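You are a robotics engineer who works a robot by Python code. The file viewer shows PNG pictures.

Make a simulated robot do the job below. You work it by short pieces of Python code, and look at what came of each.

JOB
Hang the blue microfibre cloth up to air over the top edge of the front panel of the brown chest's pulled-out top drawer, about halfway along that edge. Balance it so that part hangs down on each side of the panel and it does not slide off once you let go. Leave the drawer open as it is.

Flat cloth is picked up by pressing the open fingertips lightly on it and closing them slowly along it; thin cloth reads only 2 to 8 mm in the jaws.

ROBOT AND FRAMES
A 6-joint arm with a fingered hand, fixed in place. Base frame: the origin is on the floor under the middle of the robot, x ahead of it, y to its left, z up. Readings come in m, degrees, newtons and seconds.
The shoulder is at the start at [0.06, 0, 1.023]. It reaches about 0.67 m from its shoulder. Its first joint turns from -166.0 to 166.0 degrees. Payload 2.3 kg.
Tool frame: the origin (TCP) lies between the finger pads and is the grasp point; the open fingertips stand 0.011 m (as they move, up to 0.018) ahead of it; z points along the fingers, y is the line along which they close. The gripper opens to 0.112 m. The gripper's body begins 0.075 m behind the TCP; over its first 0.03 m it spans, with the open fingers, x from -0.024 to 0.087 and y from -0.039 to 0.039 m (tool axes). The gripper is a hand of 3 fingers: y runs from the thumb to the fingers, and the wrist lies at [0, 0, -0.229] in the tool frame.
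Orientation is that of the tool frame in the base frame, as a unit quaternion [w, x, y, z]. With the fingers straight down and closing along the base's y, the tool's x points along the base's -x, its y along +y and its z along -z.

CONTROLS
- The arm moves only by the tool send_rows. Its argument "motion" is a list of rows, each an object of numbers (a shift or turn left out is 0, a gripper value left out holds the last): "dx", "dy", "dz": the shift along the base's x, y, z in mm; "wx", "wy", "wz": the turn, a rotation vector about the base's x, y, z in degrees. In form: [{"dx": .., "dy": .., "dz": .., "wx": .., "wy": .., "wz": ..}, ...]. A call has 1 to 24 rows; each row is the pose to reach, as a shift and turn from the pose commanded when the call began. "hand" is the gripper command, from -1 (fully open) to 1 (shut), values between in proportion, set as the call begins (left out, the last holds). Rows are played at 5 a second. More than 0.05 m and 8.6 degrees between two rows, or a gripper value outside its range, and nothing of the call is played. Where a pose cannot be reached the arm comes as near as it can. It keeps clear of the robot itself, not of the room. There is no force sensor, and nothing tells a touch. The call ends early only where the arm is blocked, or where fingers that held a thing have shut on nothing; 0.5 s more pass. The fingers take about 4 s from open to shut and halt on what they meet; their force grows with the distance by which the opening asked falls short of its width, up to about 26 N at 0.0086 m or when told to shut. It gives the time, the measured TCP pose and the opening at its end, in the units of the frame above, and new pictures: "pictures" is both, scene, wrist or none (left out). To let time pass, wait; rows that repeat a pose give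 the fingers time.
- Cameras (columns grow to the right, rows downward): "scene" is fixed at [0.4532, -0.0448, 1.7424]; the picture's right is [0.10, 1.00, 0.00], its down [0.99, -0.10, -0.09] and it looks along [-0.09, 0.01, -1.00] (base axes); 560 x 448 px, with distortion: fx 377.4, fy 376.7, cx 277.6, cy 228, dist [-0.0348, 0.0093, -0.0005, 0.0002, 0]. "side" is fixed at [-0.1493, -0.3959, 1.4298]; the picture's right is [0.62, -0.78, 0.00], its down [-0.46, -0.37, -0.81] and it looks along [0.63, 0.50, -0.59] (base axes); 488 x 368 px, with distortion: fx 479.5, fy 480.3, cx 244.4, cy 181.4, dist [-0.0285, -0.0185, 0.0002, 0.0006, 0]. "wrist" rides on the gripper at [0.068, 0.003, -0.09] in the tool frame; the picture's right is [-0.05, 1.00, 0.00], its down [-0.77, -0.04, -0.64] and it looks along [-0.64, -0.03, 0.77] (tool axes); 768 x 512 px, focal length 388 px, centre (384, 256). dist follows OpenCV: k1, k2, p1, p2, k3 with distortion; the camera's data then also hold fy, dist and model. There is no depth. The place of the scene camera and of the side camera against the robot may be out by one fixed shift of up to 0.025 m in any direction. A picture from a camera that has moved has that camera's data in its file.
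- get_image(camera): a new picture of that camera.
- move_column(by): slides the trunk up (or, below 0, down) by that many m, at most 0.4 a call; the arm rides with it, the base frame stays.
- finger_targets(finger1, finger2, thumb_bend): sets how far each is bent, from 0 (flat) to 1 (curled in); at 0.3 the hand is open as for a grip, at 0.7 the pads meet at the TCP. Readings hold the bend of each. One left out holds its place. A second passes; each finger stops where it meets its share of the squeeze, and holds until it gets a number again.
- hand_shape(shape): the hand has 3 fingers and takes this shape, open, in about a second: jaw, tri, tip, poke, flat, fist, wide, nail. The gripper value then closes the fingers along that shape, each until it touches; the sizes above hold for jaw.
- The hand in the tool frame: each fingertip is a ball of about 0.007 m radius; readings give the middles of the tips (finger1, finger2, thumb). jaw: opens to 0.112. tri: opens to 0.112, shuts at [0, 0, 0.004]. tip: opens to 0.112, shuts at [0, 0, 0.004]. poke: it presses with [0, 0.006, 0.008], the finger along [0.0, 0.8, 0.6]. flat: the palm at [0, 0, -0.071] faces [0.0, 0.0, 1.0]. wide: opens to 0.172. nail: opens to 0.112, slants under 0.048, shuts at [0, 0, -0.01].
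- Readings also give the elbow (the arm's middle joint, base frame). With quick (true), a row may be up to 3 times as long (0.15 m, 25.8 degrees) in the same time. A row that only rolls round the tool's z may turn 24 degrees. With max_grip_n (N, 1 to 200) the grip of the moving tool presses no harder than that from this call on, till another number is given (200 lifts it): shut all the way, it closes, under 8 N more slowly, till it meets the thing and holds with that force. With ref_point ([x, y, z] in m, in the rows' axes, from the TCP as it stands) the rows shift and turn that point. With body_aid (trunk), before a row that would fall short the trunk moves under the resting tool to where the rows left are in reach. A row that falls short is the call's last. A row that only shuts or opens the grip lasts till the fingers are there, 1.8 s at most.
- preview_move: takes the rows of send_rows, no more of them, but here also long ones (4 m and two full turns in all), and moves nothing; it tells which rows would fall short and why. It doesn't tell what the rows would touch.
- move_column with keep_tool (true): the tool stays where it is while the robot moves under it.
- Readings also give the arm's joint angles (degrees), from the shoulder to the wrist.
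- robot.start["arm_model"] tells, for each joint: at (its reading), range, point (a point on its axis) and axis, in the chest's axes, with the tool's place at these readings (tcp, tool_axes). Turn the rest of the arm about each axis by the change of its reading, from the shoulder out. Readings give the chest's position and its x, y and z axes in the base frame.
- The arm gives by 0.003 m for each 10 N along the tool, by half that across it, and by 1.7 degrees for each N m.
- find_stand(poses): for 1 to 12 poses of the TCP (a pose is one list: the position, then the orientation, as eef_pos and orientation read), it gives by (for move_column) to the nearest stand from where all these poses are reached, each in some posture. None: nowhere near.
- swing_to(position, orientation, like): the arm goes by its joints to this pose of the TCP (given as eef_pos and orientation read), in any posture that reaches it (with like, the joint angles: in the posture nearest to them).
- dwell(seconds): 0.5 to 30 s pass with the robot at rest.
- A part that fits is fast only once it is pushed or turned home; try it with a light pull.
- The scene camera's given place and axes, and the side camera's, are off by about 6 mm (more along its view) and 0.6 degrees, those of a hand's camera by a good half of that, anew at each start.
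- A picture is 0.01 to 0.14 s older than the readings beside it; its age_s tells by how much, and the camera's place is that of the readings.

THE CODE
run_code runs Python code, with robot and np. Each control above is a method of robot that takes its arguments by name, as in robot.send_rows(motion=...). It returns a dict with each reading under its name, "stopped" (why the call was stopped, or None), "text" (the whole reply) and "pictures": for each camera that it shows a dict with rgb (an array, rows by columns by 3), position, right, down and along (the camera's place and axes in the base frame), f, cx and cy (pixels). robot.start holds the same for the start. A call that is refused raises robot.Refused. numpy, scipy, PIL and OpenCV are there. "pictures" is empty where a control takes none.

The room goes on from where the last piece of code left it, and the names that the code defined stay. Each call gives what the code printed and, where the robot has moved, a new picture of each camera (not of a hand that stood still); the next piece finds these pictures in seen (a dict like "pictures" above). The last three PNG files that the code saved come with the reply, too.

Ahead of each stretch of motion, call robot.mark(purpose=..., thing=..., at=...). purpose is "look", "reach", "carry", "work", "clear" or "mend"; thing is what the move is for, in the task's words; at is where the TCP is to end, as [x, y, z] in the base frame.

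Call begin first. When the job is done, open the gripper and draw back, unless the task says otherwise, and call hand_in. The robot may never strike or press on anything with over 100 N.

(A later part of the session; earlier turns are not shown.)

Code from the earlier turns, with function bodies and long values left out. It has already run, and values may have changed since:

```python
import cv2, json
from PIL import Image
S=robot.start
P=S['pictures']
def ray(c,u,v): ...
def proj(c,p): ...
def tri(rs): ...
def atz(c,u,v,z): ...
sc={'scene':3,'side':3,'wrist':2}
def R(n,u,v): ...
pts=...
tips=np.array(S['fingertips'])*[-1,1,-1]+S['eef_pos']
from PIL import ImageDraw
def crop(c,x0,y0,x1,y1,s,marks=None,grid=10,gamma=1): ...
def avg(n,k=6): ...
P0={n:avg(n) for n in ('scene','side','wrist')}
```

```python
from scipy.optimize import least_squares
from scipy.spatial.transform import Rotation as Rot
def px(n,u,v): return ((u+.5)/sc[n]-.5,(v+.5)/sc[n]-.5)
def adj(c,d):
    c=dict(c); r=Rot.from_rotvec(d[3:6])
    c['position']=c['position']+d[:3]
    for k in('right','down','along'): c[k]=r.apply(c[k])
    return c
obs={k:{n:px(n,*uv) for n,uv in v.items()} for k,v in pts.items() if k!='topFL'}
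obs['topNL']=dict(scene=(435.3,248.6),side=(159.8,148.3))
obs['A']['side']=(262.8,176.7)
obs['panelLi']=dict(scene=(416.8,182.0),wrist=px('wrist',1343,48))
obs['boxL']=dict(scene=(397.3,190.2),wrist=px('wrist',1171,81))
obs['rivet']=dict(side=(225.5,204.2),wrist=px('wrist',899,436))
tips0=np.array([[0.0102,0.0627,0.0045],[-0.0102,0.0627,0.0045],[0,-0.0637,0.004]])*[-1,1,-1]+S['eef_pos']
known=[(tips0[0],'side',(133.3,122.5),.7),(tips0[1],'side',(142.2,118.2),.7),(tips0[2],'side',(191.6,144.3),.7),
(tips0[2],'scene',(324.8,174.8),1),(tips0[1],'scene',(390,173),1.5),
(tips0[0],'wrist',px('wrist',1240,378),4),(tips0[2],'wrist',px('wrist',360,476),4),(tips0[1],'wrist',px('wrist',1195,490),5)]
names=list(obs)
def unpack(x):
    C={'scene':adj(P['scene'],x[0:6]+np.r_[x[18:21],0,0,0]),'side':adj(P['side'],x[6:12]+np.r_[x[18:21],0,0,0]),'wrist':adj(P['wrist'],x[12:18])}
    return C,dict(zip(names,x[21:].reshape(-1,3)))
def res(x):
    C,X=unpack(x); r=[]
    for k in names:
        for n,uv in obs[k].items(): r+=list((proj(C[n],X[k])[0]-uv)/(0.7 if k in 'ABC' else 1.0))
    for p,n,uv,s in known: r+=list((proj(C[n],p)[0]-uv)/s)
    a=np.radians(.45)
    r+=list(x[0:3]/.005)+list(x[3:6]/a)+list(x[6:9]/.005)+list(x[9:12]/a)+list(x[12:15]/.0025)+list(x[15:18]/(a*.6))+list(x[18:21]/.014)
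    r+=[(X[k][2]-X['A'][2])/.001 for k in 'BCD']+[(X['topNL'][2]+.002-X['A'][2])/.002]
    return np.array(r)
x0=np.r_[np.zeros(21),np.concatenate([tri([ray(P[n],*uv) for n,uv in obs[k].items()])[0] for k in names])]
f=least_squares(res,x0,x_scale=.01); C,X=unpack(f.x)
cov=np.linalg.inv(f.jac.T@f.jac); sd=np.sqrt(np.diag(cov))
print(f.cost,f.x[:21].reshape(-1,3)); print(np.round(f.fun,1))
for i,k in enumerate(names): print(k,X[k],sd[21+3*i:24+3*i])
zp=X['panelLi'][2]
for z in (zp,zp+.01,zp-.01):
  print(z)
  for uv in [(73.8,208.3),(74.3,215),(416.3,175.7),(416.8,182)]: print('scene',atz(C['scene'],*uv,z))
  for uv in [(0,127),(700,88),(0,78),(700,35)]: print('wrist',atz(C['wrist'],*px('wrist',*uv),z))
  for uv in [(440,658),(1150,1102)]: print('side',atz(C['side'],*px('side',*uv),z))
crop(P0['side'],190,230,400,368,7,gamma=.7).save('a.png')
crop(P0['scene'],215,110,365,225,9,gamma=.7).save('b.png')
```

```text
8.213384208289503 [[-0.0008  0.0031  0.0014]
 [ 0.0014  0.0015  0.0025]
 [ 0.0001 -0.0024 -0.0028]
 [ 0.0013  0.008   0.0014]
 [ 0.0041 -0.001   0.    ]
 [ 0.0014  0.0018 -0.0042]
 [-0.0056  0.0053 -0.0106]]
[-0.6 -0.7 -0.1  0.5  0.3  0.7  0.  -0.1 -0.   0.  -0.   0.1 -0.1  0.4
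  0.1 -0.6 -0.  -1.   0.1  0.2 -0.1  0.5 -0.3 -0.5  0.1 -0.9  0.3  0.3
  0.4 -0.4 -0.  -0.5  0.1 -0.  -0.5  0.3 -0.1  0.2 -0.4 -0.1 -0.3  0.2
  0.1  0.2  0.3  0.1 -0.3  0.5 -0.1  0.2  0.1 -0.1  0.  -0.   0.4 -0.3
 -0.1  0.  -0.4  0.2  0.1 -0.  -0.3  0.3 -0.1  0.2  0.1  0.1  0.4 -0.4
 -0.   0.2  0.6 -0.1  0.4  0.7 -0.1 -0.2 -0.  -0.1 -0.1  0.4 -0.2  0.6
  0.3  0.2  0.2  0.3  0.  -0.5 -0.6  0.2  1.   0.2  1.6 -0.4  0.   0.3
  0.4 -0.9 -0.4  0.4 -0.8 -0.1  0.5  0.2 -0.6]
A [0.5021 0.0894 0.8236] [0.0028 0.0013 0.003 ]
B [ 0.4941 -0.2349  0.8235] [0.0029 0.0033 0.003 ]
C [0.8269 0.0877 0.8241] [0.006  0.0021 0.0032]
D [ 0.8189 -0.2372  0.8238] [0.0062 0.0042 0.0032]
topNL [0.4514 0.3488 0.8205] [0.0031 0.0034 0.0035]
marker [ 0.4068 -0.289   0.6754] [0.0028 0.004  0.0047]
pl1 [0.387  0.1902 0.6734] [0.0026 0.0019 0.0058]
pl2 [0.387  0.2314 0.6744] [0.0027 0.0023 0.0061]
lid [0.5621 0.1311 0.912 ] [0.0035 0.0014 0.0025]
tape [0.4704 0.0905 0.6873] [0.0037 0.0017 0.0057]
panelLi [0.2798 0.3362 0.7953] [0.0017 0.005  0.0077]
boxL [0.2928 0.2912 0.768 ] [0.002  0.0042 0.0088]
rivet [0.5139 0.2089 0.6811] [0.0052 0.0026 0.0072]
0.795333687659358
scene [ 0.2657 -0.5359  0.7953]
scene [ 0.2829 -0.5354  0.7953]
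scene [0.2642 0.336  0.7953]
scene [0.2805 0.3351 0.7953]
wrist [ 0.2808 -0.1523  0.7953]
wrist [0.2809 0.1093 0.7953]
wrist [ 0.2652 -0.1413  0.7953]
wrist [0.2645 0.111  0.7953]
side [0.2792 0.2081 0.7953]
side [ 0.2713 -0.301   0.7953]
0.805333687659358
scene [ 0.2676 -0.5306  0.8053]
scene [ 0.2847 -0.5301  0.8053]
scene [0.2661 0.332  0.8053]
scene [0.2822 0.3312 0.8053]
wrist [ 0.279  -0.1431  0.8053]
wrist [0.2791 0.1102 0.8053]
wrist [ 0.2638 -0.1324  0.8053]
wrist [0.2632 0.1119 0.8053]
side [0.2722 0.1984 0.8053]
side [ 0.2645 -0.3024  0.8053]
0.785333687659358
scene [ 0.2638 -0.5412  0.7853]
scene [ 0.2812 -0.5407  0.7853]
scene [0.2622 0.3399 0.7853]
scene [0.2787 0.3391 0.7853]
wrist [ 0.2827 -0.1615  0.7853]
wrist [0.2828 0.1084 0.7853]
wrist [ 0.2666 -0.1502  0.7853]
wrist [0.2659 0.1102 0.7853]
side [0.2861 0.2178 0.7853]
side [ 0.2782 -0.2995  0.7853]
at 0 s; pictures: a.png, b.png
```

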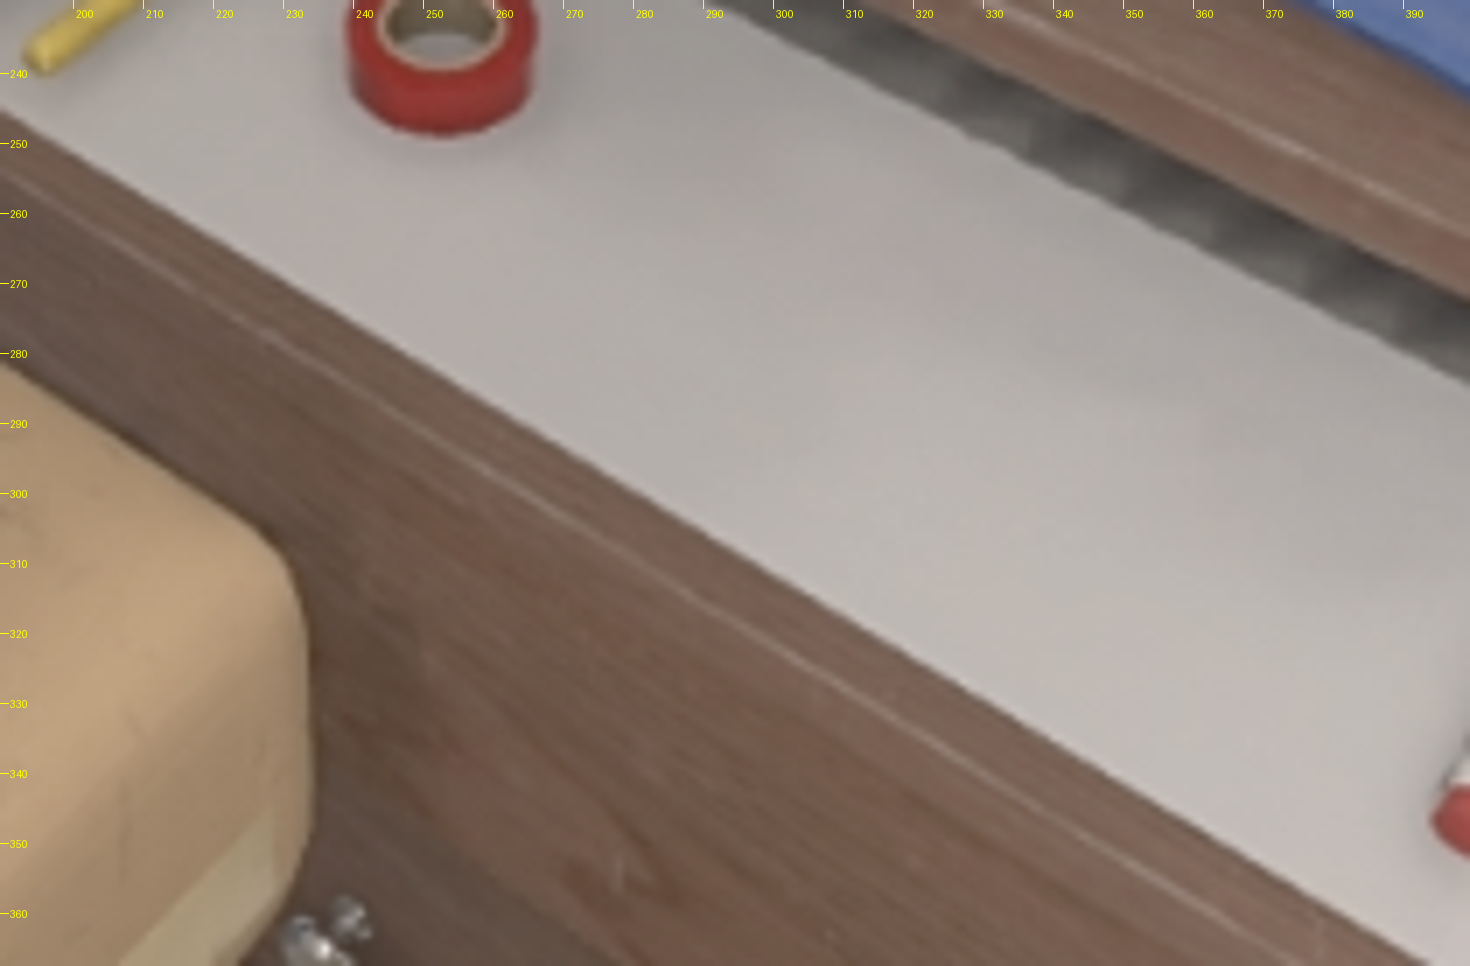

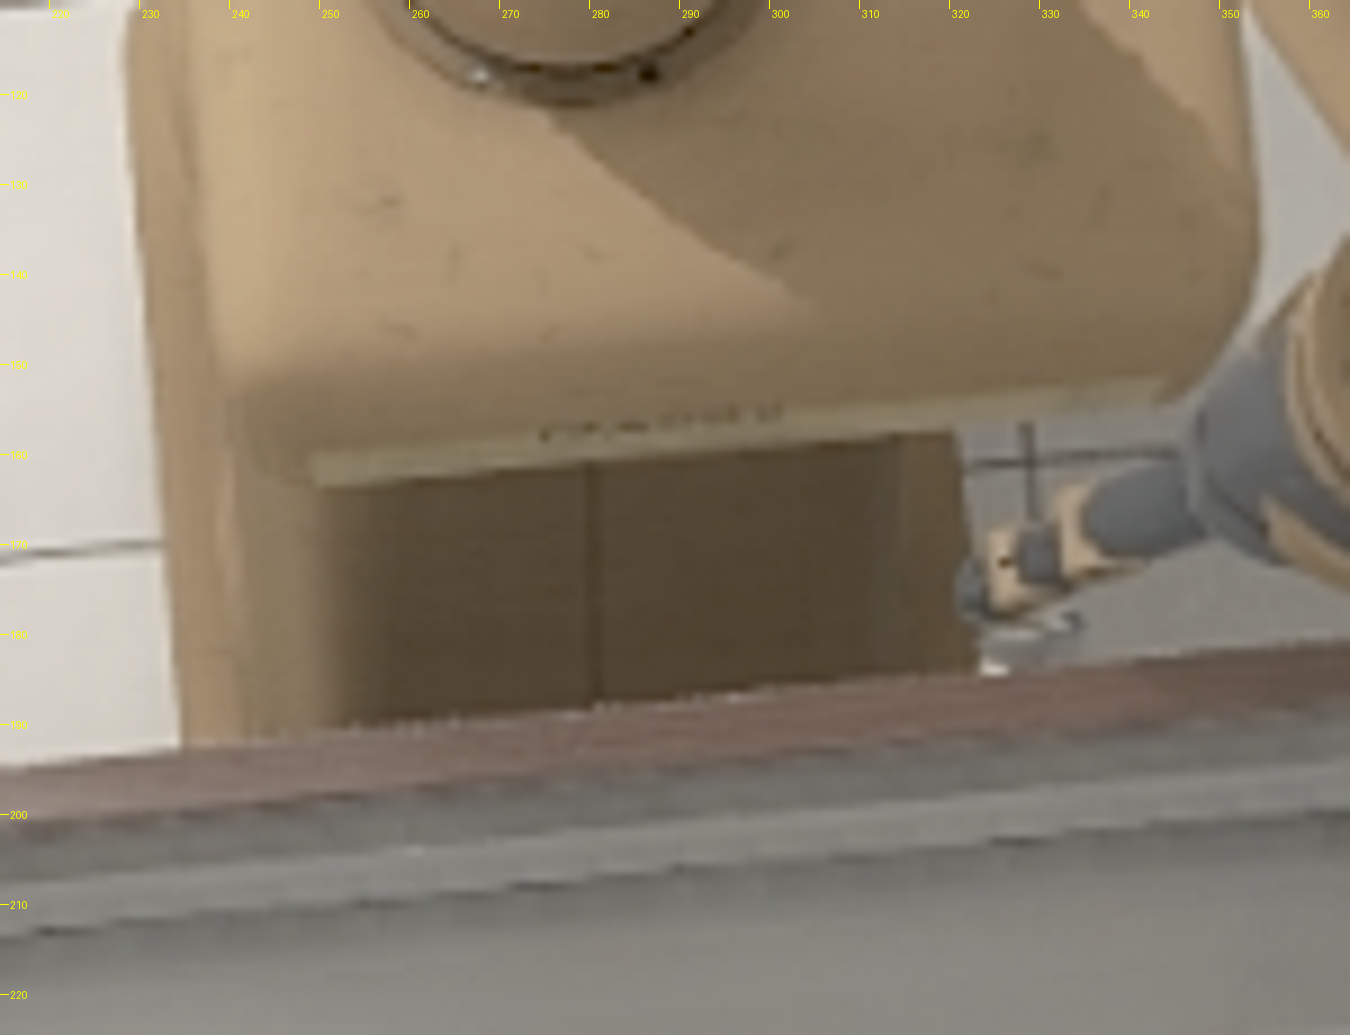

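```python
for z in (.79,.795,.8):
  print(z,[atz(C['side'],*uv,z) for uv in [(190,245.2),(393.5,367.5),(190,254.5),(375,367.5)]])
print('strip',tri([ray(C['scene'],249,159.7),ray(C['side'],228,345.5)]))
for uv in [(241,152),(353,140),(300,147),(236,120)]: print(atz(C['scene'],*uv,.87))
print('knobs',[atz(C['scene'],*uv,.72) for uv in [(164,196),(328,180)]])
print('drawer bottom front',[atz(C['scene'],*uv,.668) for uv in [(113,223.5),(387,198)]])
print('top front',[atz(C['scene'],*uv,.821) for uv in [(66.5,284),(435,248.6)]])
print('tray',[atz(C['scene'],*px('scene',*uv),.87) for uv in [(578,945),(597,1245)]])
print('jar',atz(C['scene'],*px('scene',1008,910),.823))
def quat(M):
    q=Rot.from_matrix(M).as_quat(); return [q[3],q[0],q[1],q[2]]
def rot(q): return Rot.from_quat([q[1],q[2],q[3],q[0]])
D0=np.diag([-1.,1,-1])
def ori(yaw=0,pitch=0,roll=0):
    return (Rot.from_euler('x',roll,degrees=True)*Rot.from_euler('y',pitch,degrees=True)*Rot.from_euler('z',yaw,degrees=True)).as_matrix()@D0
for p in ([.66,-.075,.83],[.62,-.075,.83],[.53,-.075,.83],[.66,-.2,.83],[.273,-.1,.82],[.273,-.1,1.1],[.23,-.1,.72],[.23,-.1,.82],[.4,-.1,.8],[.2,-.1,1.15]):
  for yaw,pit in((0,0),(90,0),(-90,0),(0,-20)):
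    try: r=robot.find_stand(poses=[list(p)+quat(ori(yaw,pit))]); print(p,yaw,pit,r['text'][:150].replace('\n',' '))
    except Exception as e: print(p,yaw,e)
```

```text
0.79 [array([0.2834, 0.0934, 0.79  ]), array([ 0.2836, -0.3125,  0.79  ]), array([0.266 , 0.0766, 0.79  ]), array([ 0.2671, -0.2914,  0.79  ])]
0.795 [array([0.2799, 0.0895, 0.795 ]), array([ 0.2801, -0.3132,  0.795 ]), array([0.2626, 0.0729, 0.795 ]), array([ 0.2637, -0.2922,  0.795 ])]
0.8 [array([0.2765, 0.0857, 0.8   ]), array([ 0.2766, -0.3138,  0.8   ]), array([0.2593, 0.0691, 0.8   ]), array([ 0.2604, -0.293 ,  0.8   ])]
strip (array([ 0.1759, -0.0867,  0.7633]), [0.0023, 0.0023])
[ 0.1843 -0.0965  0.87  ]
[0.18   0.1682 0.87  ]
[0.1854 0.0423 0.87  ]
[ 0.1058 -0.1017  0.87  ]
knobs [array([ 0.241 , -0.3264,  0.72  ]), array([0.2391, 0.1228, 0.72  ])]
drawer bottom front [array([ 0.2958, -0.4925,  0.668 ]), array([0.2962, 0.2939, 0.668 ])]
top front [array([ 0.454 , -0.5491,  0.821 ]), array([0.4524, 0.3485, 0.821 ])]
tray [array([ 0.5485, -0.2383,  0.87  ]), array([ 0.7692, -0.2419,  0.87  ])]
jar [0.5586 0.0933 0.823 ]
[0.66, -0.075, 0.83] 0 0 by: None
[0.66, -0.075, 0.83] 90 0 by: None
[0.66, -0.075, 0.83] -90 0 by: None
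[0.66, -0.075, 0.83] 0 -20 by: None
[0.62, -0.075, 0.83] 0 0 by: None
[0.62, -0.075, 0.83] 90 0 by: None
[0.62, -0.075, 0.83] -90 0 by: None
[0.62, -0.075, 0.83] 0 -20 by: None
[0.53, -0.075, 0.83] 0 0 by: None
[0.53, -0.075, 0.83] 90 0 by: None
[0.53, -0.075, 0.83] -90 0 by: None
[0.53, -0.075, 0.83] 0 -20 by: 0.0
[0.66, -0.2, 0.83] 0 0 by: None
[0.66, -0.2, 0.83] 90 0 by: None
[0.66, -0.2, 0.83] -90 0 by: None
[0.66, -0.2, 0.83] 0 -20 by: None
[0.273, -0.1, 0.82] 0 0 by: 0.0
[0.273, -0.1, 0.82] 90 0 by: 0.0
[0.273, -0.1, 0.82] -90 0 by: 0.0
[0.273, -0.1, 0.82] 0 -20 by: -0.1
[0.273, -0.1, 1.1] 0 0 by: 0.1
[0.273, -0.1, 1.1] 90 0 by: 0.1
[0.273, -0.1, 1.1] -90 0 by: 0.1
[0.273, -0.1, 1.1] 0 -20 by: 0.0
[0.23, -0.1, 0.72] 0 0 by: -0.1
[0.23, -0.1, 0.72] 90 0 by: 0.0
[0.23, -0.1, 0.72] -90 0 by: 0.0
[0.23, -0.1, 0.72] 0 -20 by: -0.3
[0.23, -0.1, 0.82] 0 0 by: 0.0
[0.23, -0.1, 0.82] 90 0 by: -0.1
[0.23, -0.1, 0.82] -90 0 by: -0.1
[0.23, -0.1, 0.82] 0 -20 by: -0.2
[0.4, -0.1, 0.8] 0 0 by: 0.0
[0.4, -0.1, 0.8] 90 0 by: 0.0
[0.4, -0.1, 0.8] -90 0 by: 0.0
[0.4, -0.1, 0.8] 0 -20 by: 0.0
[0.2, -0.1, 1.15] 0 0 by: 0.1
[0.2, -0.1, 1.15] 90 0 by: 0.1
[0.2, -0.1, 1.15] -90 0 by: 0.1
[0.2, -0.1, 1.15] 0 -20 by: 0.1
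at 0 s; pictures: scene, wrist, side
```

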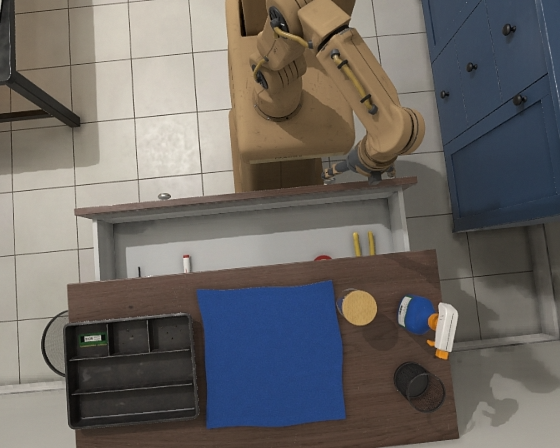

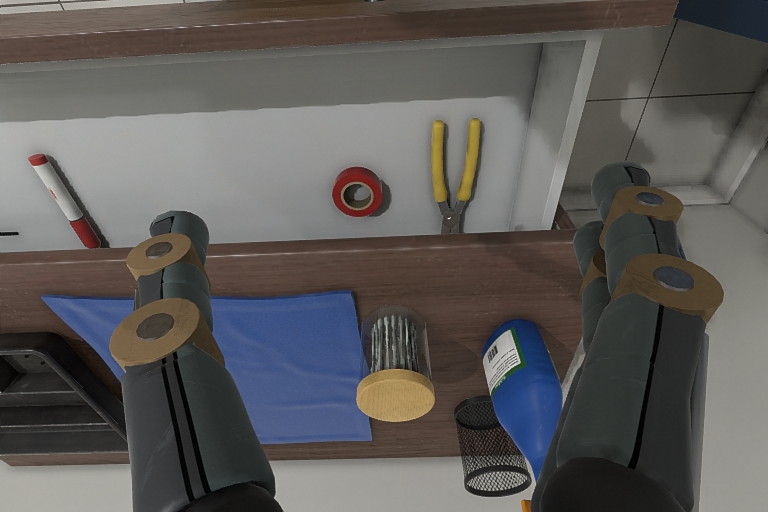

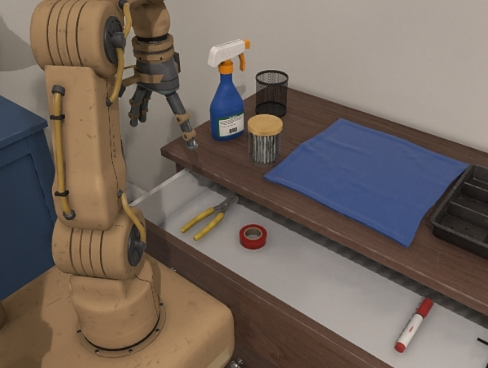

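```python
import time; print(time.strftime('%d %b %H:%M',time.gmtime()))
AM=S['arm_model']
def fk(q,dz=0):
    T=np.eye(4)
    for a,p,ax,v in zip(AM['at'],AM['point'],AM['axis'],q):
        ax=np.array(ax)
        if not ax.any(): continue
        Rm=Rot.from_rotvec(ax/np.linalg.norm(ax)*np.radians(v-a)).as_matrix()
        M=np.eye(4);M[:3,:3]=Rm;M[:3,3]=p-Rm@p;T=T@M
    return T[:3,:3]@AM['tcp']+T[:3,3]+np.array(S['chest position'])+[0,0,dz],T[:3,:3]@np.array(AM['tool_axes']).T
rg=np.array(AM['range']);idx=[0,1,3,4,5,6]
def ik(p,M,dz=0,q0=None):
    q0=np.array(AM['at'] if q0 is None else q0,float)
    def r(x):
        q=np.zeros(7);q[idx]=x;a,b=fk(q,dz)
        return np.r_[a-p,.2*Rot.from_matrix(b@M.T).as_rotvec()]
    f=least_squares(r,np.clip(q0[idx],rg[idx,0]+.01,rg[idx,1]-.01),bounds=(rg[idx,0],rg[idx,1]))
    q=np.zeros(7);q[idx]=f.x
    return q,np.linalg.norm(f.fun)
for dz in (0,-.08,-.12,-.16):
    for pit in (-10,-14,-18,-22):
        q,e=ik(np.array([.53,-.075,.833]),ori(0,pit),dz);print('grasp',dz,pit,q.round(0),round(e,4))
    for p,pit in (([.27,-.1,.96],0),([.19,-.1,.9],10),([.17,-.1,.83],15),([.19,-.1,.77],15),([.21,-.1,.72],5)):
        q,e=ik(np.array(p),ori(0,pit),dz);print('   ',p,pit,q.round(0),round(e,4))
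# platform top from the flange bolts
for z in (.82,.83,.84,.85): print(z,[atz(C['side'],*px('side',*uv),z)[:2] for uv in [(237,994),(292,1054),(392,1052),(472,991),(485,913)]],[atz(C['scene'],*uv,z)[:2] for uv in [(268,118),(286.7,117.7)]])
print(robot.preview_move(motion=[dict(dx=100,dy=-100,dz=-20,hand=-.5),dict(dx=241,dy=-211,dz=-187,wy=-14)])['text'])
```

```text
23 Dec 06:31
grasp 0 -10 [  10.   69.    0.   34.  -21.   79. -123.] 0.0
grasp 0 -14 [  10.   61.    0.   51.  -14.   63. -119.] 0.0
grasp 0 -18 [  11.   56.    0.   62.   -9.   51. -117.] 0.0
grasp 0 -22 [  11.   53.    0.   71.   -3.   40. -117.] 0.0
    [0.27, -0.1, 0.96] 0 [  25.   -0.    0.  116.  -21.   76. -137.] 0.0
    [0.19, -0.1, 0.9] 10 [  31.   -1.    0.  136.  -23.   63. -133.] 0.0
    [0.17, -0.1, 0.83] 15 [  31.   16.    0.  143.  -24.   41. -120.] 0.0
    [0.19, -0.1, 0.77] 15 [  28.   34.    0.  137.  -25.   26. -107.] 0.0
    [0.21, -0.1, 0.72] 5 [  31.   46.    0.  139. -102.    3.  -20.] 0.0
grasp -0.08 -10 [  10.   68.    0.   16.  -31.  103. -132.] 0.0052
grasp -0.08 -14 [  10.   57.    0.   37.  -22.   85. -125.] 0.0
grasp -0.08 -18 [  11.   50.    0.   53.  -16.   70. -121.] 0.0
grasp -0.08 -22 [  11.   45.    0.   64.  -10.   58. -119.] 0.0
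    [0.27, -0.1, 0.96] 0 [  25.   -3.    0.   96.  -33.  104. -148.] 0.0
    [0.19, -0.1, 0.9] 10 [  30.  -10.    0.  121.  -33.   92. -146.] 0.0
    [0.17, -0.1, 0.83] 15 [  31.   -2.    0.  135.  -28.   71. -135.] 0.0
    [0.19, -0.1, 0.77] 15 [  28.   14.    0.  136.  -24.   51. -123.] 0.0
    [0.21, -0.1, 0.72] 5 [  31.   22.    0.  143.  -13.   22. -119.] 0.0
grasp -0.12 -10 [  10.   63.    0.   16.  -33.  108. -134.] 0.013
grasp -0.12 -14 [  10.   63.    0.   16.  -31.  106. -134.] 0.0026
grasp -0.12 -18 [  11.   50.    0.   42.  -21.   83. -125.] 0.0
grasp -0.12 -22 [  11.   43.    0.   56.  -14.   69. -122.] 0.0
    [0.27, -0.1, 0.96] 0 [  25.   -1.    0.   84.  -41.  120. -156.] 0.0
    [0.19, -0.1, 0.9] 10 [  30.  -11.    0.  112.  -39.  107. -154.] 0.0
    [0.17, -0.1, 0.83] 15 [  31.   -7.    0.  128.  -33.   86. -142.] 0.0
    [0.19, -0.1, 0.77] 15 [  28.    5.    0.  133.  -26.   65. -130.] 0.0
    [0.21, -0.1, 0.72] 5 [  30.   11.    0.  141.  -14.   37. -126.] 0.0
grasp -0.16 -10 [  10.   58.    0.   16.  -35.  112. -136.] 0.0229
grasp -0.16 -14 [  10.   58.    0.   16.  -33.  110. -135.] 0.0126
grasp -0.16 -18 [  11.   58.    0.   16.  -31.  107. -134.] 0.0023
grasp -0.16 -22 [  11.   45.    0.   42.  -20.   84. -126.] 0.0
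    [0.27, -0.1, 0.96] 0 [  25.    3.    0.   67.  -55.  141. -170.] 0.0
    [0.19, -0.1, 0.9] 10 [  30.  -11.    0.  101.  -48.  123. -163.] 0.0
    [0.17, -0.1, 0.83] 15 [  31.  -11.    0.  120.  -39.  100. -150.] 0.0
    [0.19, -0.1, 0.77] 15 [  28.   -1.    0.  127.  -30.   79. -136.] 0.0
    [0.21, -0.1, 0.72] 5 [  30.    2.    0.  138.  -17.   51. -131.] 0.0
0.82 [array([0.0282, 0.0735]), array([0.0242, 0.0246]), array([ 0.055 , -0.0117]), array([ 0.1027, -0.016 ]), array([0.1401, 0.0143])] [array([ 0.0885, -0.0254]), array([0.0921, 0.0212])]
0.83 [array([0.0252, 0.0656]), array([0.0212, 0.0176]), array([ 0.0515, -0.0181]), array([ 0.0983, -0.0223]), array([0.1352, 0.0075])] [array([ 0.0924, -0.0255]), array([0.096 , 0.0206])]
0.84 [array([0.0221, 0.0578]), array([0.0182, 0.0106]), array([ 0.0479, -0.0245]), array([ 0.094 , -0.0286]), array([0.1302, 0.0007])] [array([ 0.0963, -0.0256]), array([0.0999, 0.02  ])]
0.85 [array([0.019, 0.05 ]), array([0.0152, 0.0036]), array([ 0.0444, -0.0309]), array([ 0.0897, -0.0349]), array([ 0.1253, -0.0062])] [array([ 0.1003, -0.0257]), array([0.1038, 0.0194])]
Traceback (most recent call last):
  File "code6", line 28, in <module>
    print(robot.preview_move(motion=[dict(dx=100,dy=-100,dz=-20,hand=-.5),dict(dx=241,dy=-211,dz=-187,wy=-14)])['text'])
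          ~~~~~~~~~~~~~~~~~~^^^^^^^^^^^^^^^^^^^^^^^^^^^^^^^^^^^^^^^^^^^^^^^^^^^^^^^^^^^^^^^^^^^^^^^^^^^^^^^^^^^
Refused: a row must be an object with the names that the interface gives
at 0 s; pictures: none, as the robot has not moved
```

```python
import inspect
try: print(inspect.signature(robot.send_rows), robot.send_rows.__doc__)
except Exception as e: print(e)
print(robot.preview_move(motion=[dict(dx=100,dy=-100,dz=-20),dict(dx=241,dy=-211,dz=-187,wy=-14)])['text'])
class Cloth:
    def __init__(s,N=15,kb=.02,mu=.6):
        s.N=N;s.mu=mu
        u,v=np.meshgrid(np.linspace(0,.325,N),np.linspace(-.1625,.1625,N),indexing='ij')
        s.x=np.stack([.5+u,-.075+v,0*u+.823],-1).reshape(-1,3);s.v=0*s.x;s.x0=s.x.copy()
        I=np.arange(N*N).reshape(N,N);G=[]
        for o in (0,1):
            G+=[(I[o:-1:2],I[o+1::2],1),(I[:,o:-1:2],I[:,o+1::2],1),(I[o:-1:2,:-1],I[o+1::2,1:],.15),(I[o:-1:2,1:],I[o+1::2,:-1],.15)]
        s.G=[(a.ravel(),b.ravel(),np.linalg.norm(s.x[a.ravel()]-s.x[b.ravel()],axis=1),k) for a,b,k in G]
        s.kb=kb;s.I=I;s.pin={}
        s.box=[(.452,.9,.797,.821),(.264,.282,.63,.793),(.282,.296,.66,.768),(.28,.9,.6,.668)]
    def step(s,dt=.002):
        x0=s.x.copy();s.v[:,2]-=9.81*dt;s.v*=1-3*dt;x=s.x+s.v*dt
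        w=np.ones(len(x))
        g=x.reshape(s.N,s.N,3)
        c=(g[:-2]+g[2:]-2*g[1:-1])*s.kb/6;c2=(g[:,:-2]+g[:,2:]-2*g[:,1:-1])*s.kb/6
        g[:-2]-=c;g[2:]-=c;g[1:-1]+=2*c;g[:,:-2]-=c2;g[:,2:]-=c2;g[:,1:-1]+=2*c2
        for i,p in s.pin.items(): x[i]=p;w[i]=0
        for a,b,L,k in s.G:
            d=x[b]-x[a];n=np.sqrt((d*d).sum(1))+1e-9
            c=(k*(n-L)/n/(w[a]+w[b]+1e-9))[:,None]*d
            x[a]+=c*w[a,None];x[b]-=c*w[b,None]
        for (a,b,c,d),r in zip(s.box,(.002,.008,.004,.002)):
            D=np.stack([x[:,0]-a+r,b+r-x[:,0],x[:,2]-c+r,d+r-x[:,2]],1)
            m=np.where(D.min(1)>0)[0]
            if len(m):
                j=D[m].argmin(1);pen=D[m].min(1);n=np.array([[-1,0,0],[1,0,0],[0,0,-1],[0,0,1.]])[j]
                x[m]+=n*pen[:,None];t=x[m]-x0[m];t-=n*(t*n).sum(1)[:,None]
                x[m]-=t*np.minimum(1,s.mu*pen/(np.linalg.norm(t,axis=1)+1e-12))[:,None]
        s.v=(x-x0)/dt;s.x=x
def draw(xs,N):
    im=Image.new('RGB',(300*len(xs),900),'white');d=ImageDraw.Draw(im)
    for k,x in enumerate(xs):
        g=x.reshape(N,N,3)
        for f in (lambda p:(300*k+(p[0]-.1)*500,(1.15-p[2])*500),lambda p:(300*k+(p[0]-.1)*500,450+(p[1]+.09)*600),lambda p:(300*k+150+(p[1]+.09)*600,600+(1.1-p[2])*550)):
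            for i in range(N):
                d.line([f(p) for p in g[i]],fill=(255-int(255*i/N),0,int(255*i/N)));d.line([f(p) for p in g[:,i]],fill='gray')
            d.line([f(p) for p in [(.273,-.3,.63),(.273,-.3,.793),(.273,.12,.793)]],fill='green',width=2)
            d.line([f(p) for p in [(.7,-.3,.82),(.452,-.3,.82),(.452,.12,.82)]],fill='black')
    return im
def run(path,row=1,half=2,**kw):
    c=Cloth(**kw);m=c.N//2;ids=[c.I[row,m-half],c.I[row,m+half]];h=c.x[ids[1],1]+.075
    c.x[c.I[:,m],2]+=.004;p=c.x0[c.I[row,m]].copy();out=[]
    for t in np.linspace(0,1,300):
        hh=h*(1-t)+.003*t;c.pin={ids[0]:p-[0,hh,0],ids[1]:p+[0,hh,0]}
        if t<.5:c.pin[c.I[row,m]]=p+[0,0,.85*np.sqrt(h*h-hh*hh)]
        c.step()
    for q in path:
        q=np.array(q);n=int(np.linalg.norm(q-p)/.12/.002)
        for t in np.linspace(0,1,n):
            r=p+(q-p)*t;c.pin={ids[0]:r-[0,.003,0],ids[1]:r+[0,.003,0]};c.step()
        p=q;out.append(c.x.copy())
    c.pin={}
    for i in range(900):c.step()
    out.append(c.x.copy());x=c.x;top=x[x[:,2]>.78]
    print('outside',(x[:,0]<.273).mean().round(2),'width',np.ptp(top[:,1]).round(3) if len(top) else None,'y',x[:,1].mean().round(3))
    return draw(out,c.N)
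t=time.time()
run([(.43,-.085,.93),(.3,-.1,.96),(.21,-.1,.93),(.17,-.1,.85),(.19,-.1,.76)],kb=.05).save('a.png')
print(time.time()-t)
run([(.43,-.085,.87),(.3,-.1,.87),(.21,-.1,.86),(.17,-.1,.8),(.21,-.1,.68)],kb=.05).save('b.png')
run([(.43,-.085,.93),(.3,-.1,.96),(.21,-.1,.93),(.17,-.1,.85),(.19,-.1,.76)],kb=.01).save('c.png')
```

```text
(**given) None
every row is in reach
fingertips at the last pose, as now bent (base frame): [[0.521, -0.014, 0.825], [0.54, -0.014, 0.83], [0.53, -0.139, 0.829]]
outside 0.48 width 0.251 y -0.09
1.7035131454467773
outside 0.31 width 0.267 y -0.103
outside 0.4 width 0.171 y -0.093
at 0 s; pictures: scene, wrist, side, a.png, b.png, c.png
```

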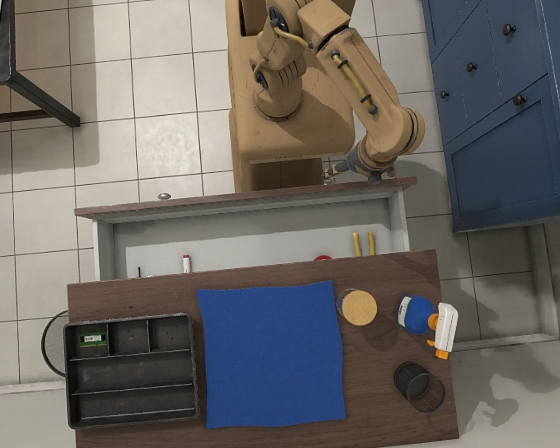

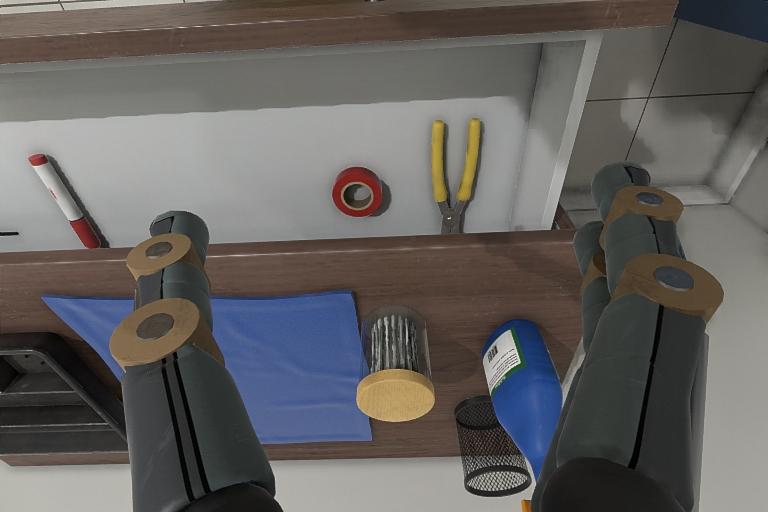

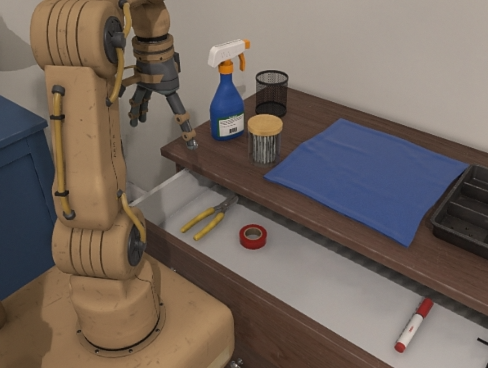

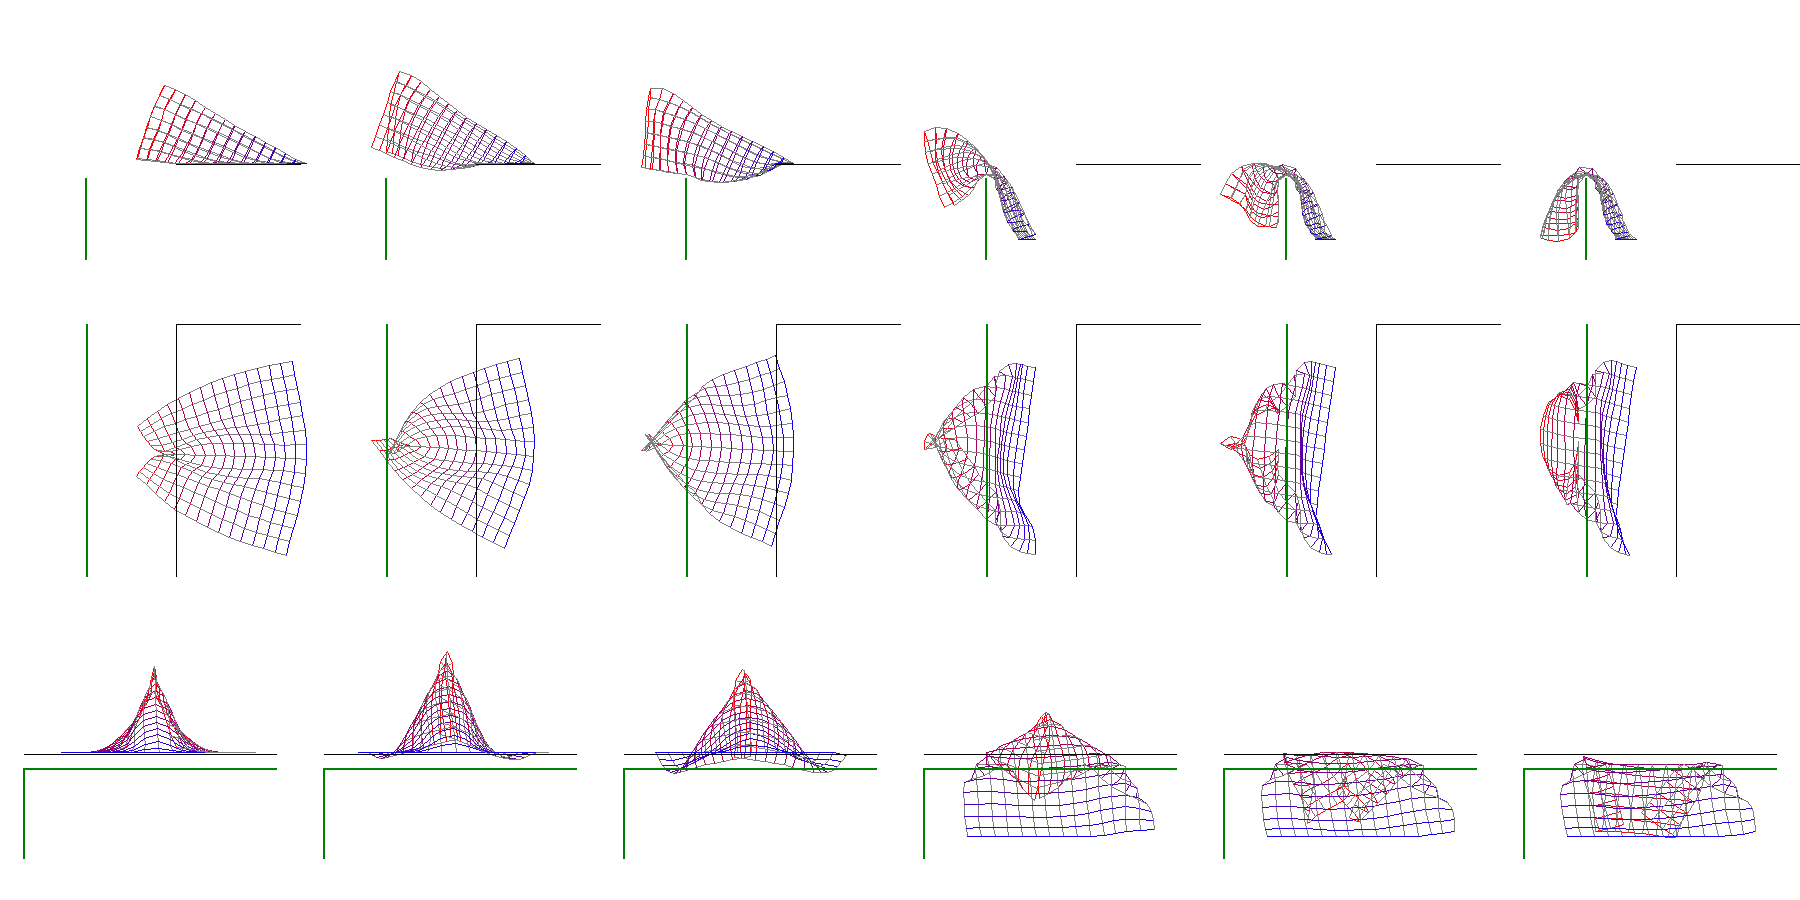

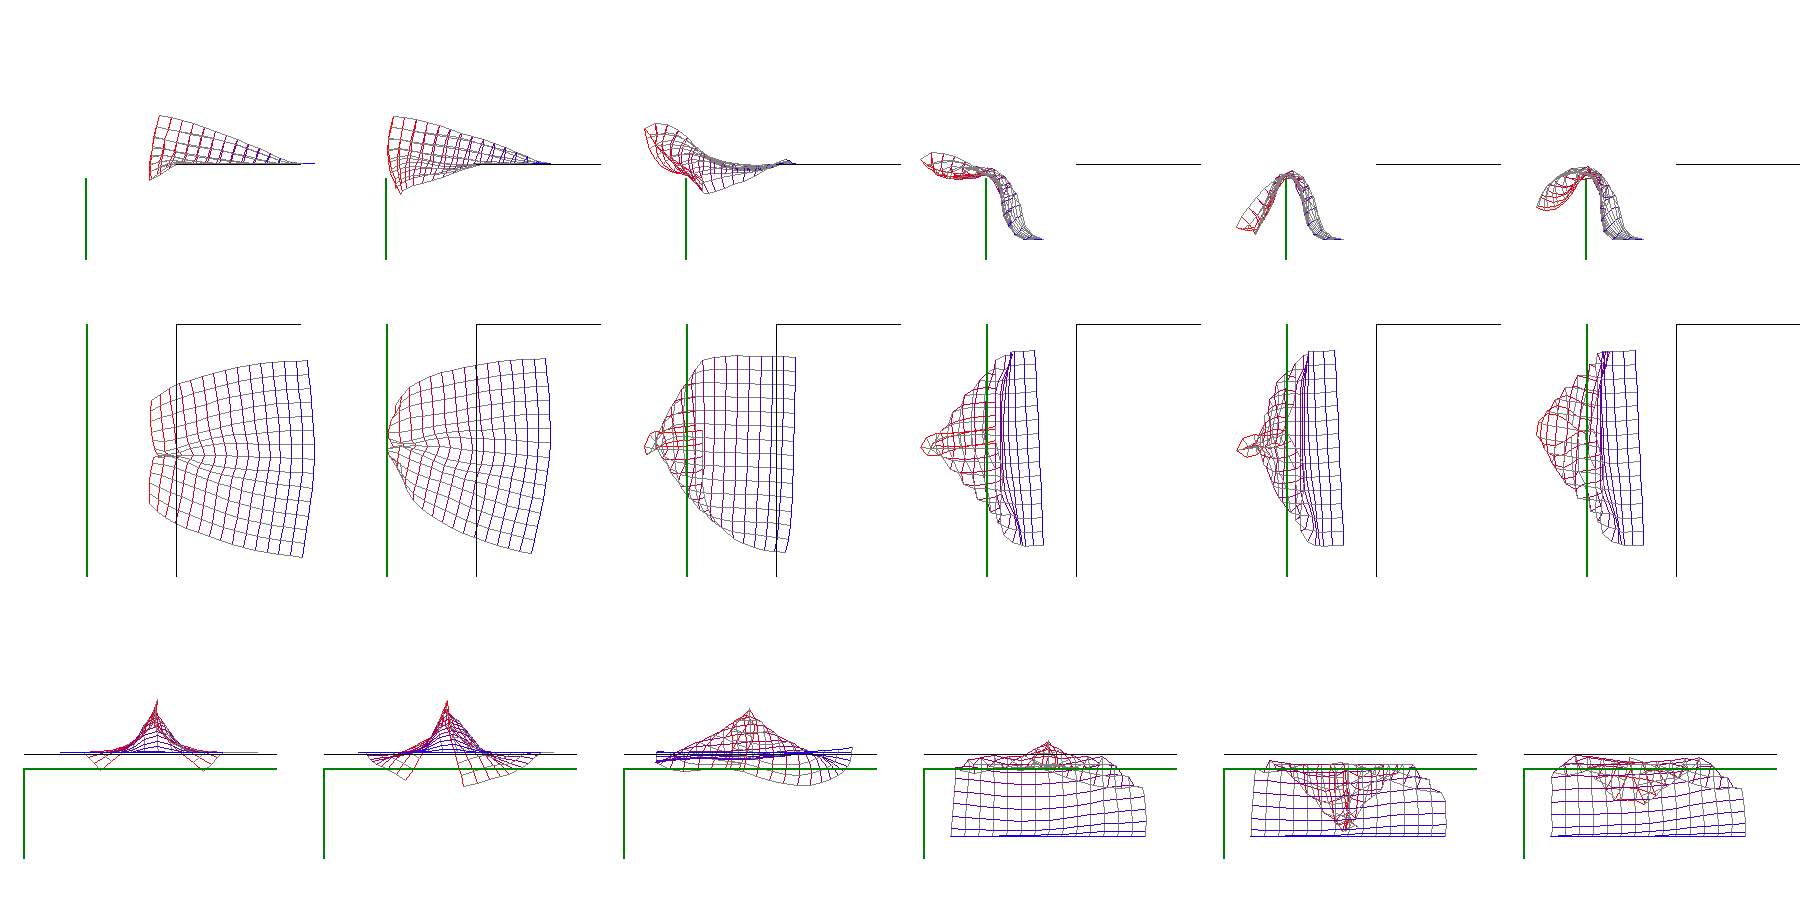

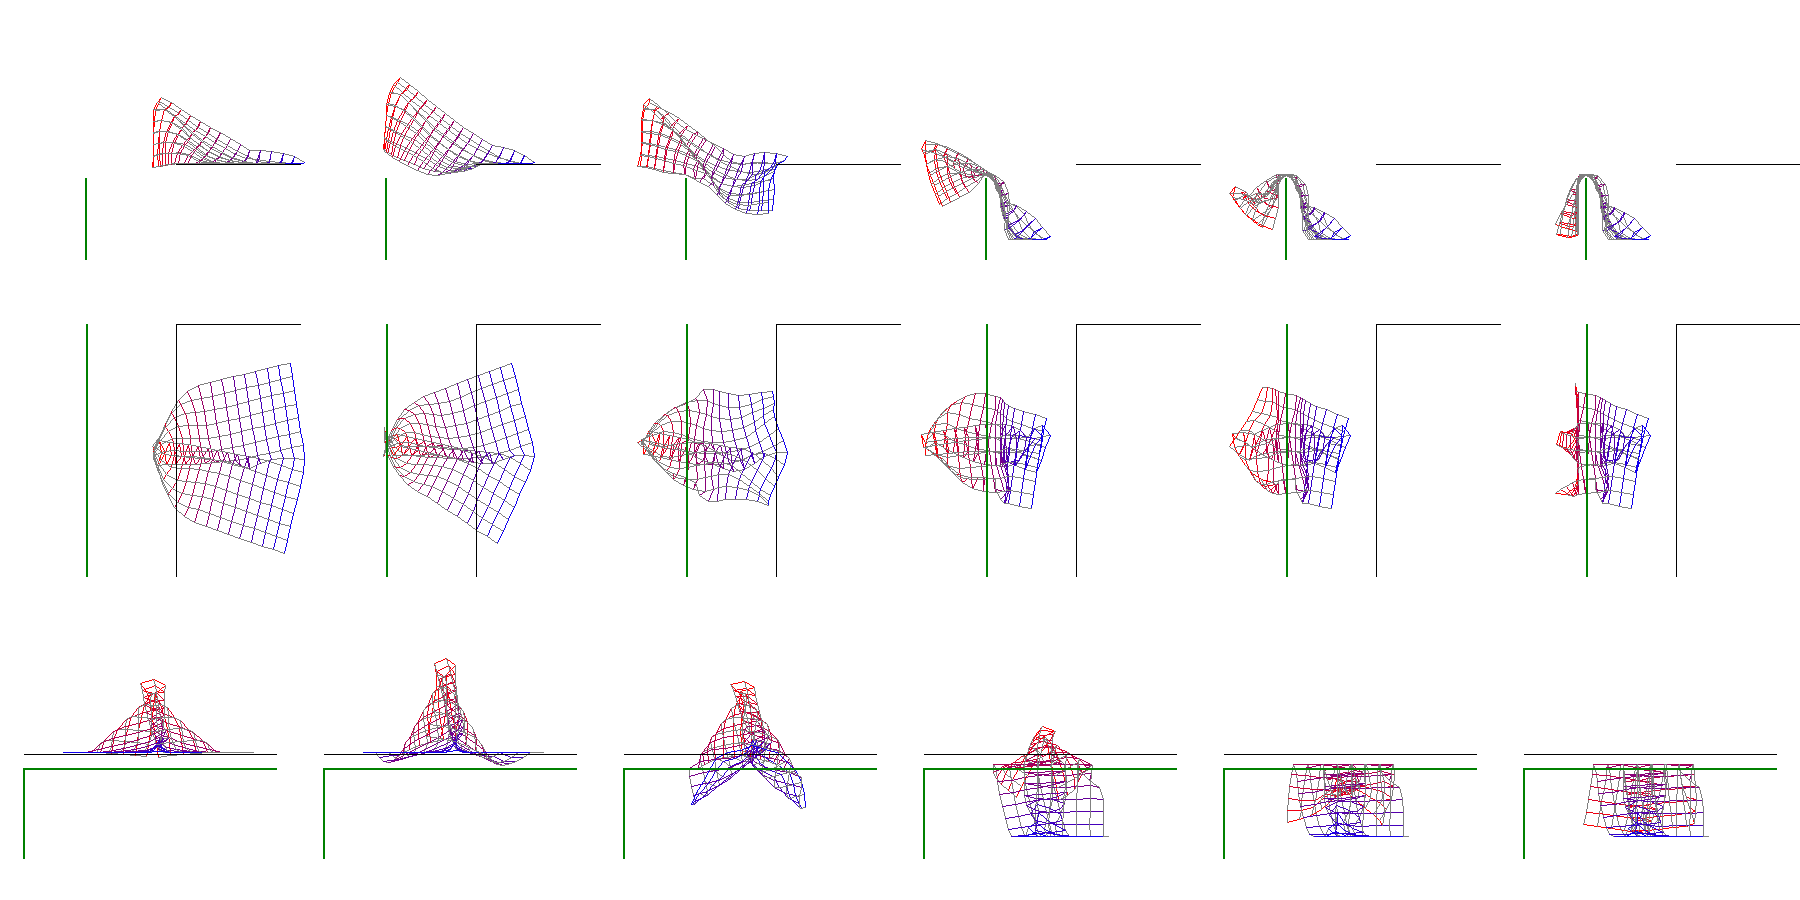

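```python
from scipy.interpolate import CubicSpline, PchipInterpolator
def plan(cur,way,n,ease=True):
    # poses: x,y,z,yaw,pitch,roll
    W=np.array([cur]+list(way),float)
    s=np.r_[0,np.cumsum(np.linalg.norm(np.diff(W[:,:3],axis=0),axis=1)+1e-5)];s/=s[-1]
    f=CubicSpline(s,W,bc_type='natural')
    t=np.arange(1,n+1)/n
    if ease: t=.35*t+.65*(1-np.cos(np.pi*t))/2
    return f(t)
def rows(cur,L):
    M0=ori(*cur[3:]);out=[]
    for p in L:
        d=(np.array(p[:3])-cur[:3])*1000;w=Rot.from_matrix(ori(*p[3:])@M0.T).as_rotvec(degrees=True)
        out.append(dict(zip(('dx','dy','dz','wx','wy','wz'),map(float,np.r_[d,w].round(2)))))
    return out
def wtips(r): return rot(r['orientation']).apply(r['fingertips'])+r['eef_pos']
def play(L,**kw):
    global cur,last
    last=robot.send_rows(motion=rows(cur,L),**kw);cur=np.array(L[-1],float)
    print(last['text']);print('cmd',cur,'tips',wtips(last).tolist());return last
robot.mark(purpose='reach',thing='blue microfibre cloth',at=[.531,-.075,.836])
r=robot.move_column(by=-.11);print(r['text'])
cur=np.r_[r['eef_pos'],0,0,0]
L=plan(cur,[(.43,-.015,.905,0,-9,1),(.526,-.075,.865,0,-16,2)],12)
pv=robot.preview_move(motion=rows(cur,L));print(pv['text'])
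if 'every row is in reach' in pv['text']: play(L,hand=-.45)
```

```text
clock: 1.8
eef_pos: [0.2875, 0.1343, 0.9105]
orientation: [0.001, 0.0, 1.0, -0.001]
grip_width: 0.1121
shape: jaw
bend: [0.3, 0.3, 0.3]
fingertips: [[0.0105, 0.0628, 0.0055], [-0.0102, 0.0619, 0.0046], [0.0005, -0.0634, 0.0045]]
joint angles: [-30.5, 5.3, 0.0, 92.7, -30.1, 98.4, -89.6]
elbow: [0.103, 0.0267, 1.139]
trunk travel left (down, up): [-0.268, 0.322]
chest position: [-0.0002, 0.0009, 0.9129]
chest axes: [[1.0, 0.0, 0.0007], [0.0, 1.0, -0.0014], [-0.0007, 0.0014, 1.0]]
every row is in reach
fingertips at the last pose, as now bent (base frame): [[0.519, -0.012, 0.859], [0.538, -0.012, 0.864], [0.528, -0.137, 0.858]]
clock: 4.9
eef_pos: [0.5233, -0.0703, 0.8659]
orientation: [0.137, 0.003, 0.99, 0.017]
grip_width: 0.0805
shape: jaw
bend: [0.41, 0.41, 0.42]
fingertips: [[0.0101, 0.047, 0.0056], [-0.0096, 0.0466, 0.006], [0.0005, -0.0481, 0.0046]]
joint angles: [11.2, 57.5, 0.0, 20.3, -28.3, 105.4, -133.7]
elbow: [0.2656, -0.0414, 1.0127]
out of reach, approached as far as the arm can: row 12 (row 12: the arm is stretched; short by 0.005 m and 0.0 degrees)
joints allow a turn about the tool's z of: [310.0, -40.0]
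trunk travel left (down, up): [-0.268, 0.322]
chest position: [0.0002, 0.0012, 0.914]
chest axes: [[1.0, 0.0, 0.0], [0.0, 1.0, -0.0009], [0.0, 0.0009, 1.0]]
cmd [  0.526  -0.075   0.865   0.    -16.      2.   ] tips [[0.5151608301715329, -0.02303686020455039, 0.8593946536464875], [0.534228482225694, -0.023632430114285195, 0.8643423744979568], [0.5240063839178035, -0.11821482434868245, 0.8596798207907187]]
at 5 s; pictures: scene, wrist, side
```

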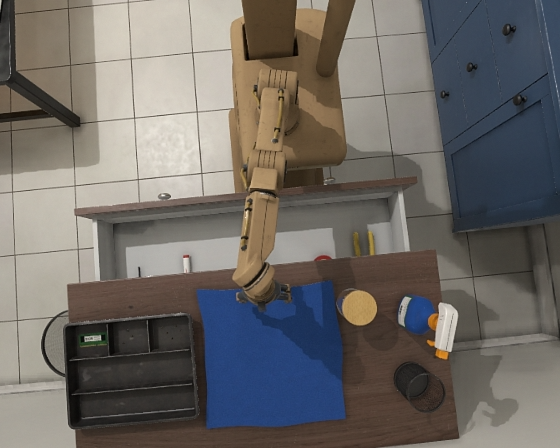

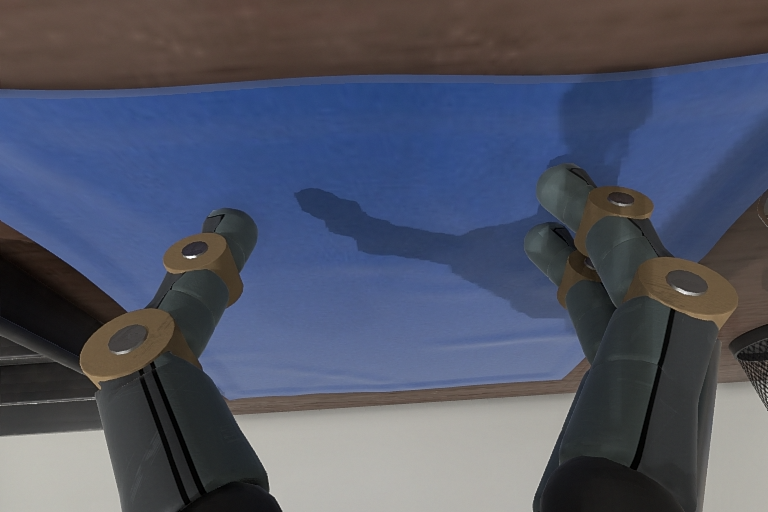

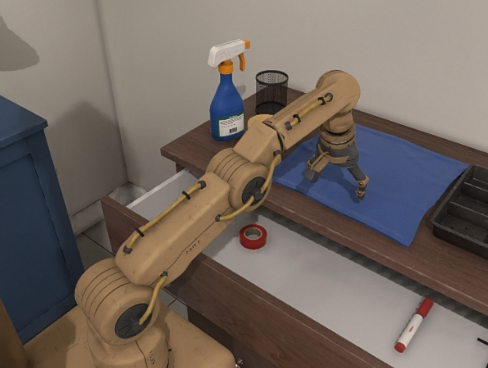

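```python
P1={n:avg(n) for n in ('scene','side','wrist')};r1=last;tips1=wtips(r1)
xf=f.x.copy()
def cal(c,n,x=None):
    x=xf if x is None else x
    if n=='scene': return adj(c,x[0:6]+np.r_[x[18:21],0,0,0])
    if n=='side': return adj(c,x[6:12]+np.r_[x[18:21],0,0,0])
    B=lambda c:np.stack([c['right'],c['down'],c['along']],1)
    M=B(c)@B(P['wrist']).T
    return adj(c,np.r_[M@x[12:15],M@x[15:18]])
C1={n:cal(P1[n],n) for n in P1}
crop(P1['scene'],190,260,340,330,10,proj(C1['scene'],tips1),gamma=.7).save('a.png')
crop(P1['side'],255,130,425,255,8,proj(C1['side'],tips1),gamma=.7).save('b.png')
# near edge of the cloth from the first scene picture, projected into this wrist picture
def blue(a):
    a=a.astype(float);return (a[...,2]-a[...,0])
b=blue(P0['scene']['rgb']);E=[]
for u in range(200,330,3):
    col=b[274:298,u];lo=col[:3].mean();hi=col[-3:].mean();k=np.argmax(col>(lo+hi)/2)
    E.append((u,274+k-1+((lo+hi)/2-col[k-1])/(col[k]-col[k-1])))
M=[]
for z in (.8185,.8235,.8285): M+=list(proj(C1['wrist'],[atz(C['scene'],*uv,z) for uv in E]))
M+=list(proj(C1['wrist'],[X['C'],X['D']]+list(tips1)))
print(np.array([atz(C['scene'],*uv,.8235) for uv in E])[::4])
crop(P1['wrist'],0,0,768,512,2,M,grid=50).save('c.png')
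```

```text
[[ 0.4946 -0.2261  0.8235]
 [ 0.4979 -0.1975  0.8235]
 [ 0.5012 -0.169   0.8235]
 [ 0.5024 -0.1403  0.8235]
 [ 0.5024 -0.1115  0.8235]
 [ 0.5031 -0.0828  0.8235]
 [ 0.5052 -0.0542  0.8235]
 [ 0.5077 -0.0256  0.8235]
 [ 0.5089  0.0031  0.8235]
 [ 0.5078  0.0321  0.8235]
 [ 0.5046  0.0612  0.8235]]
at 5 s; pictures: a.png, b.png, c.png
```

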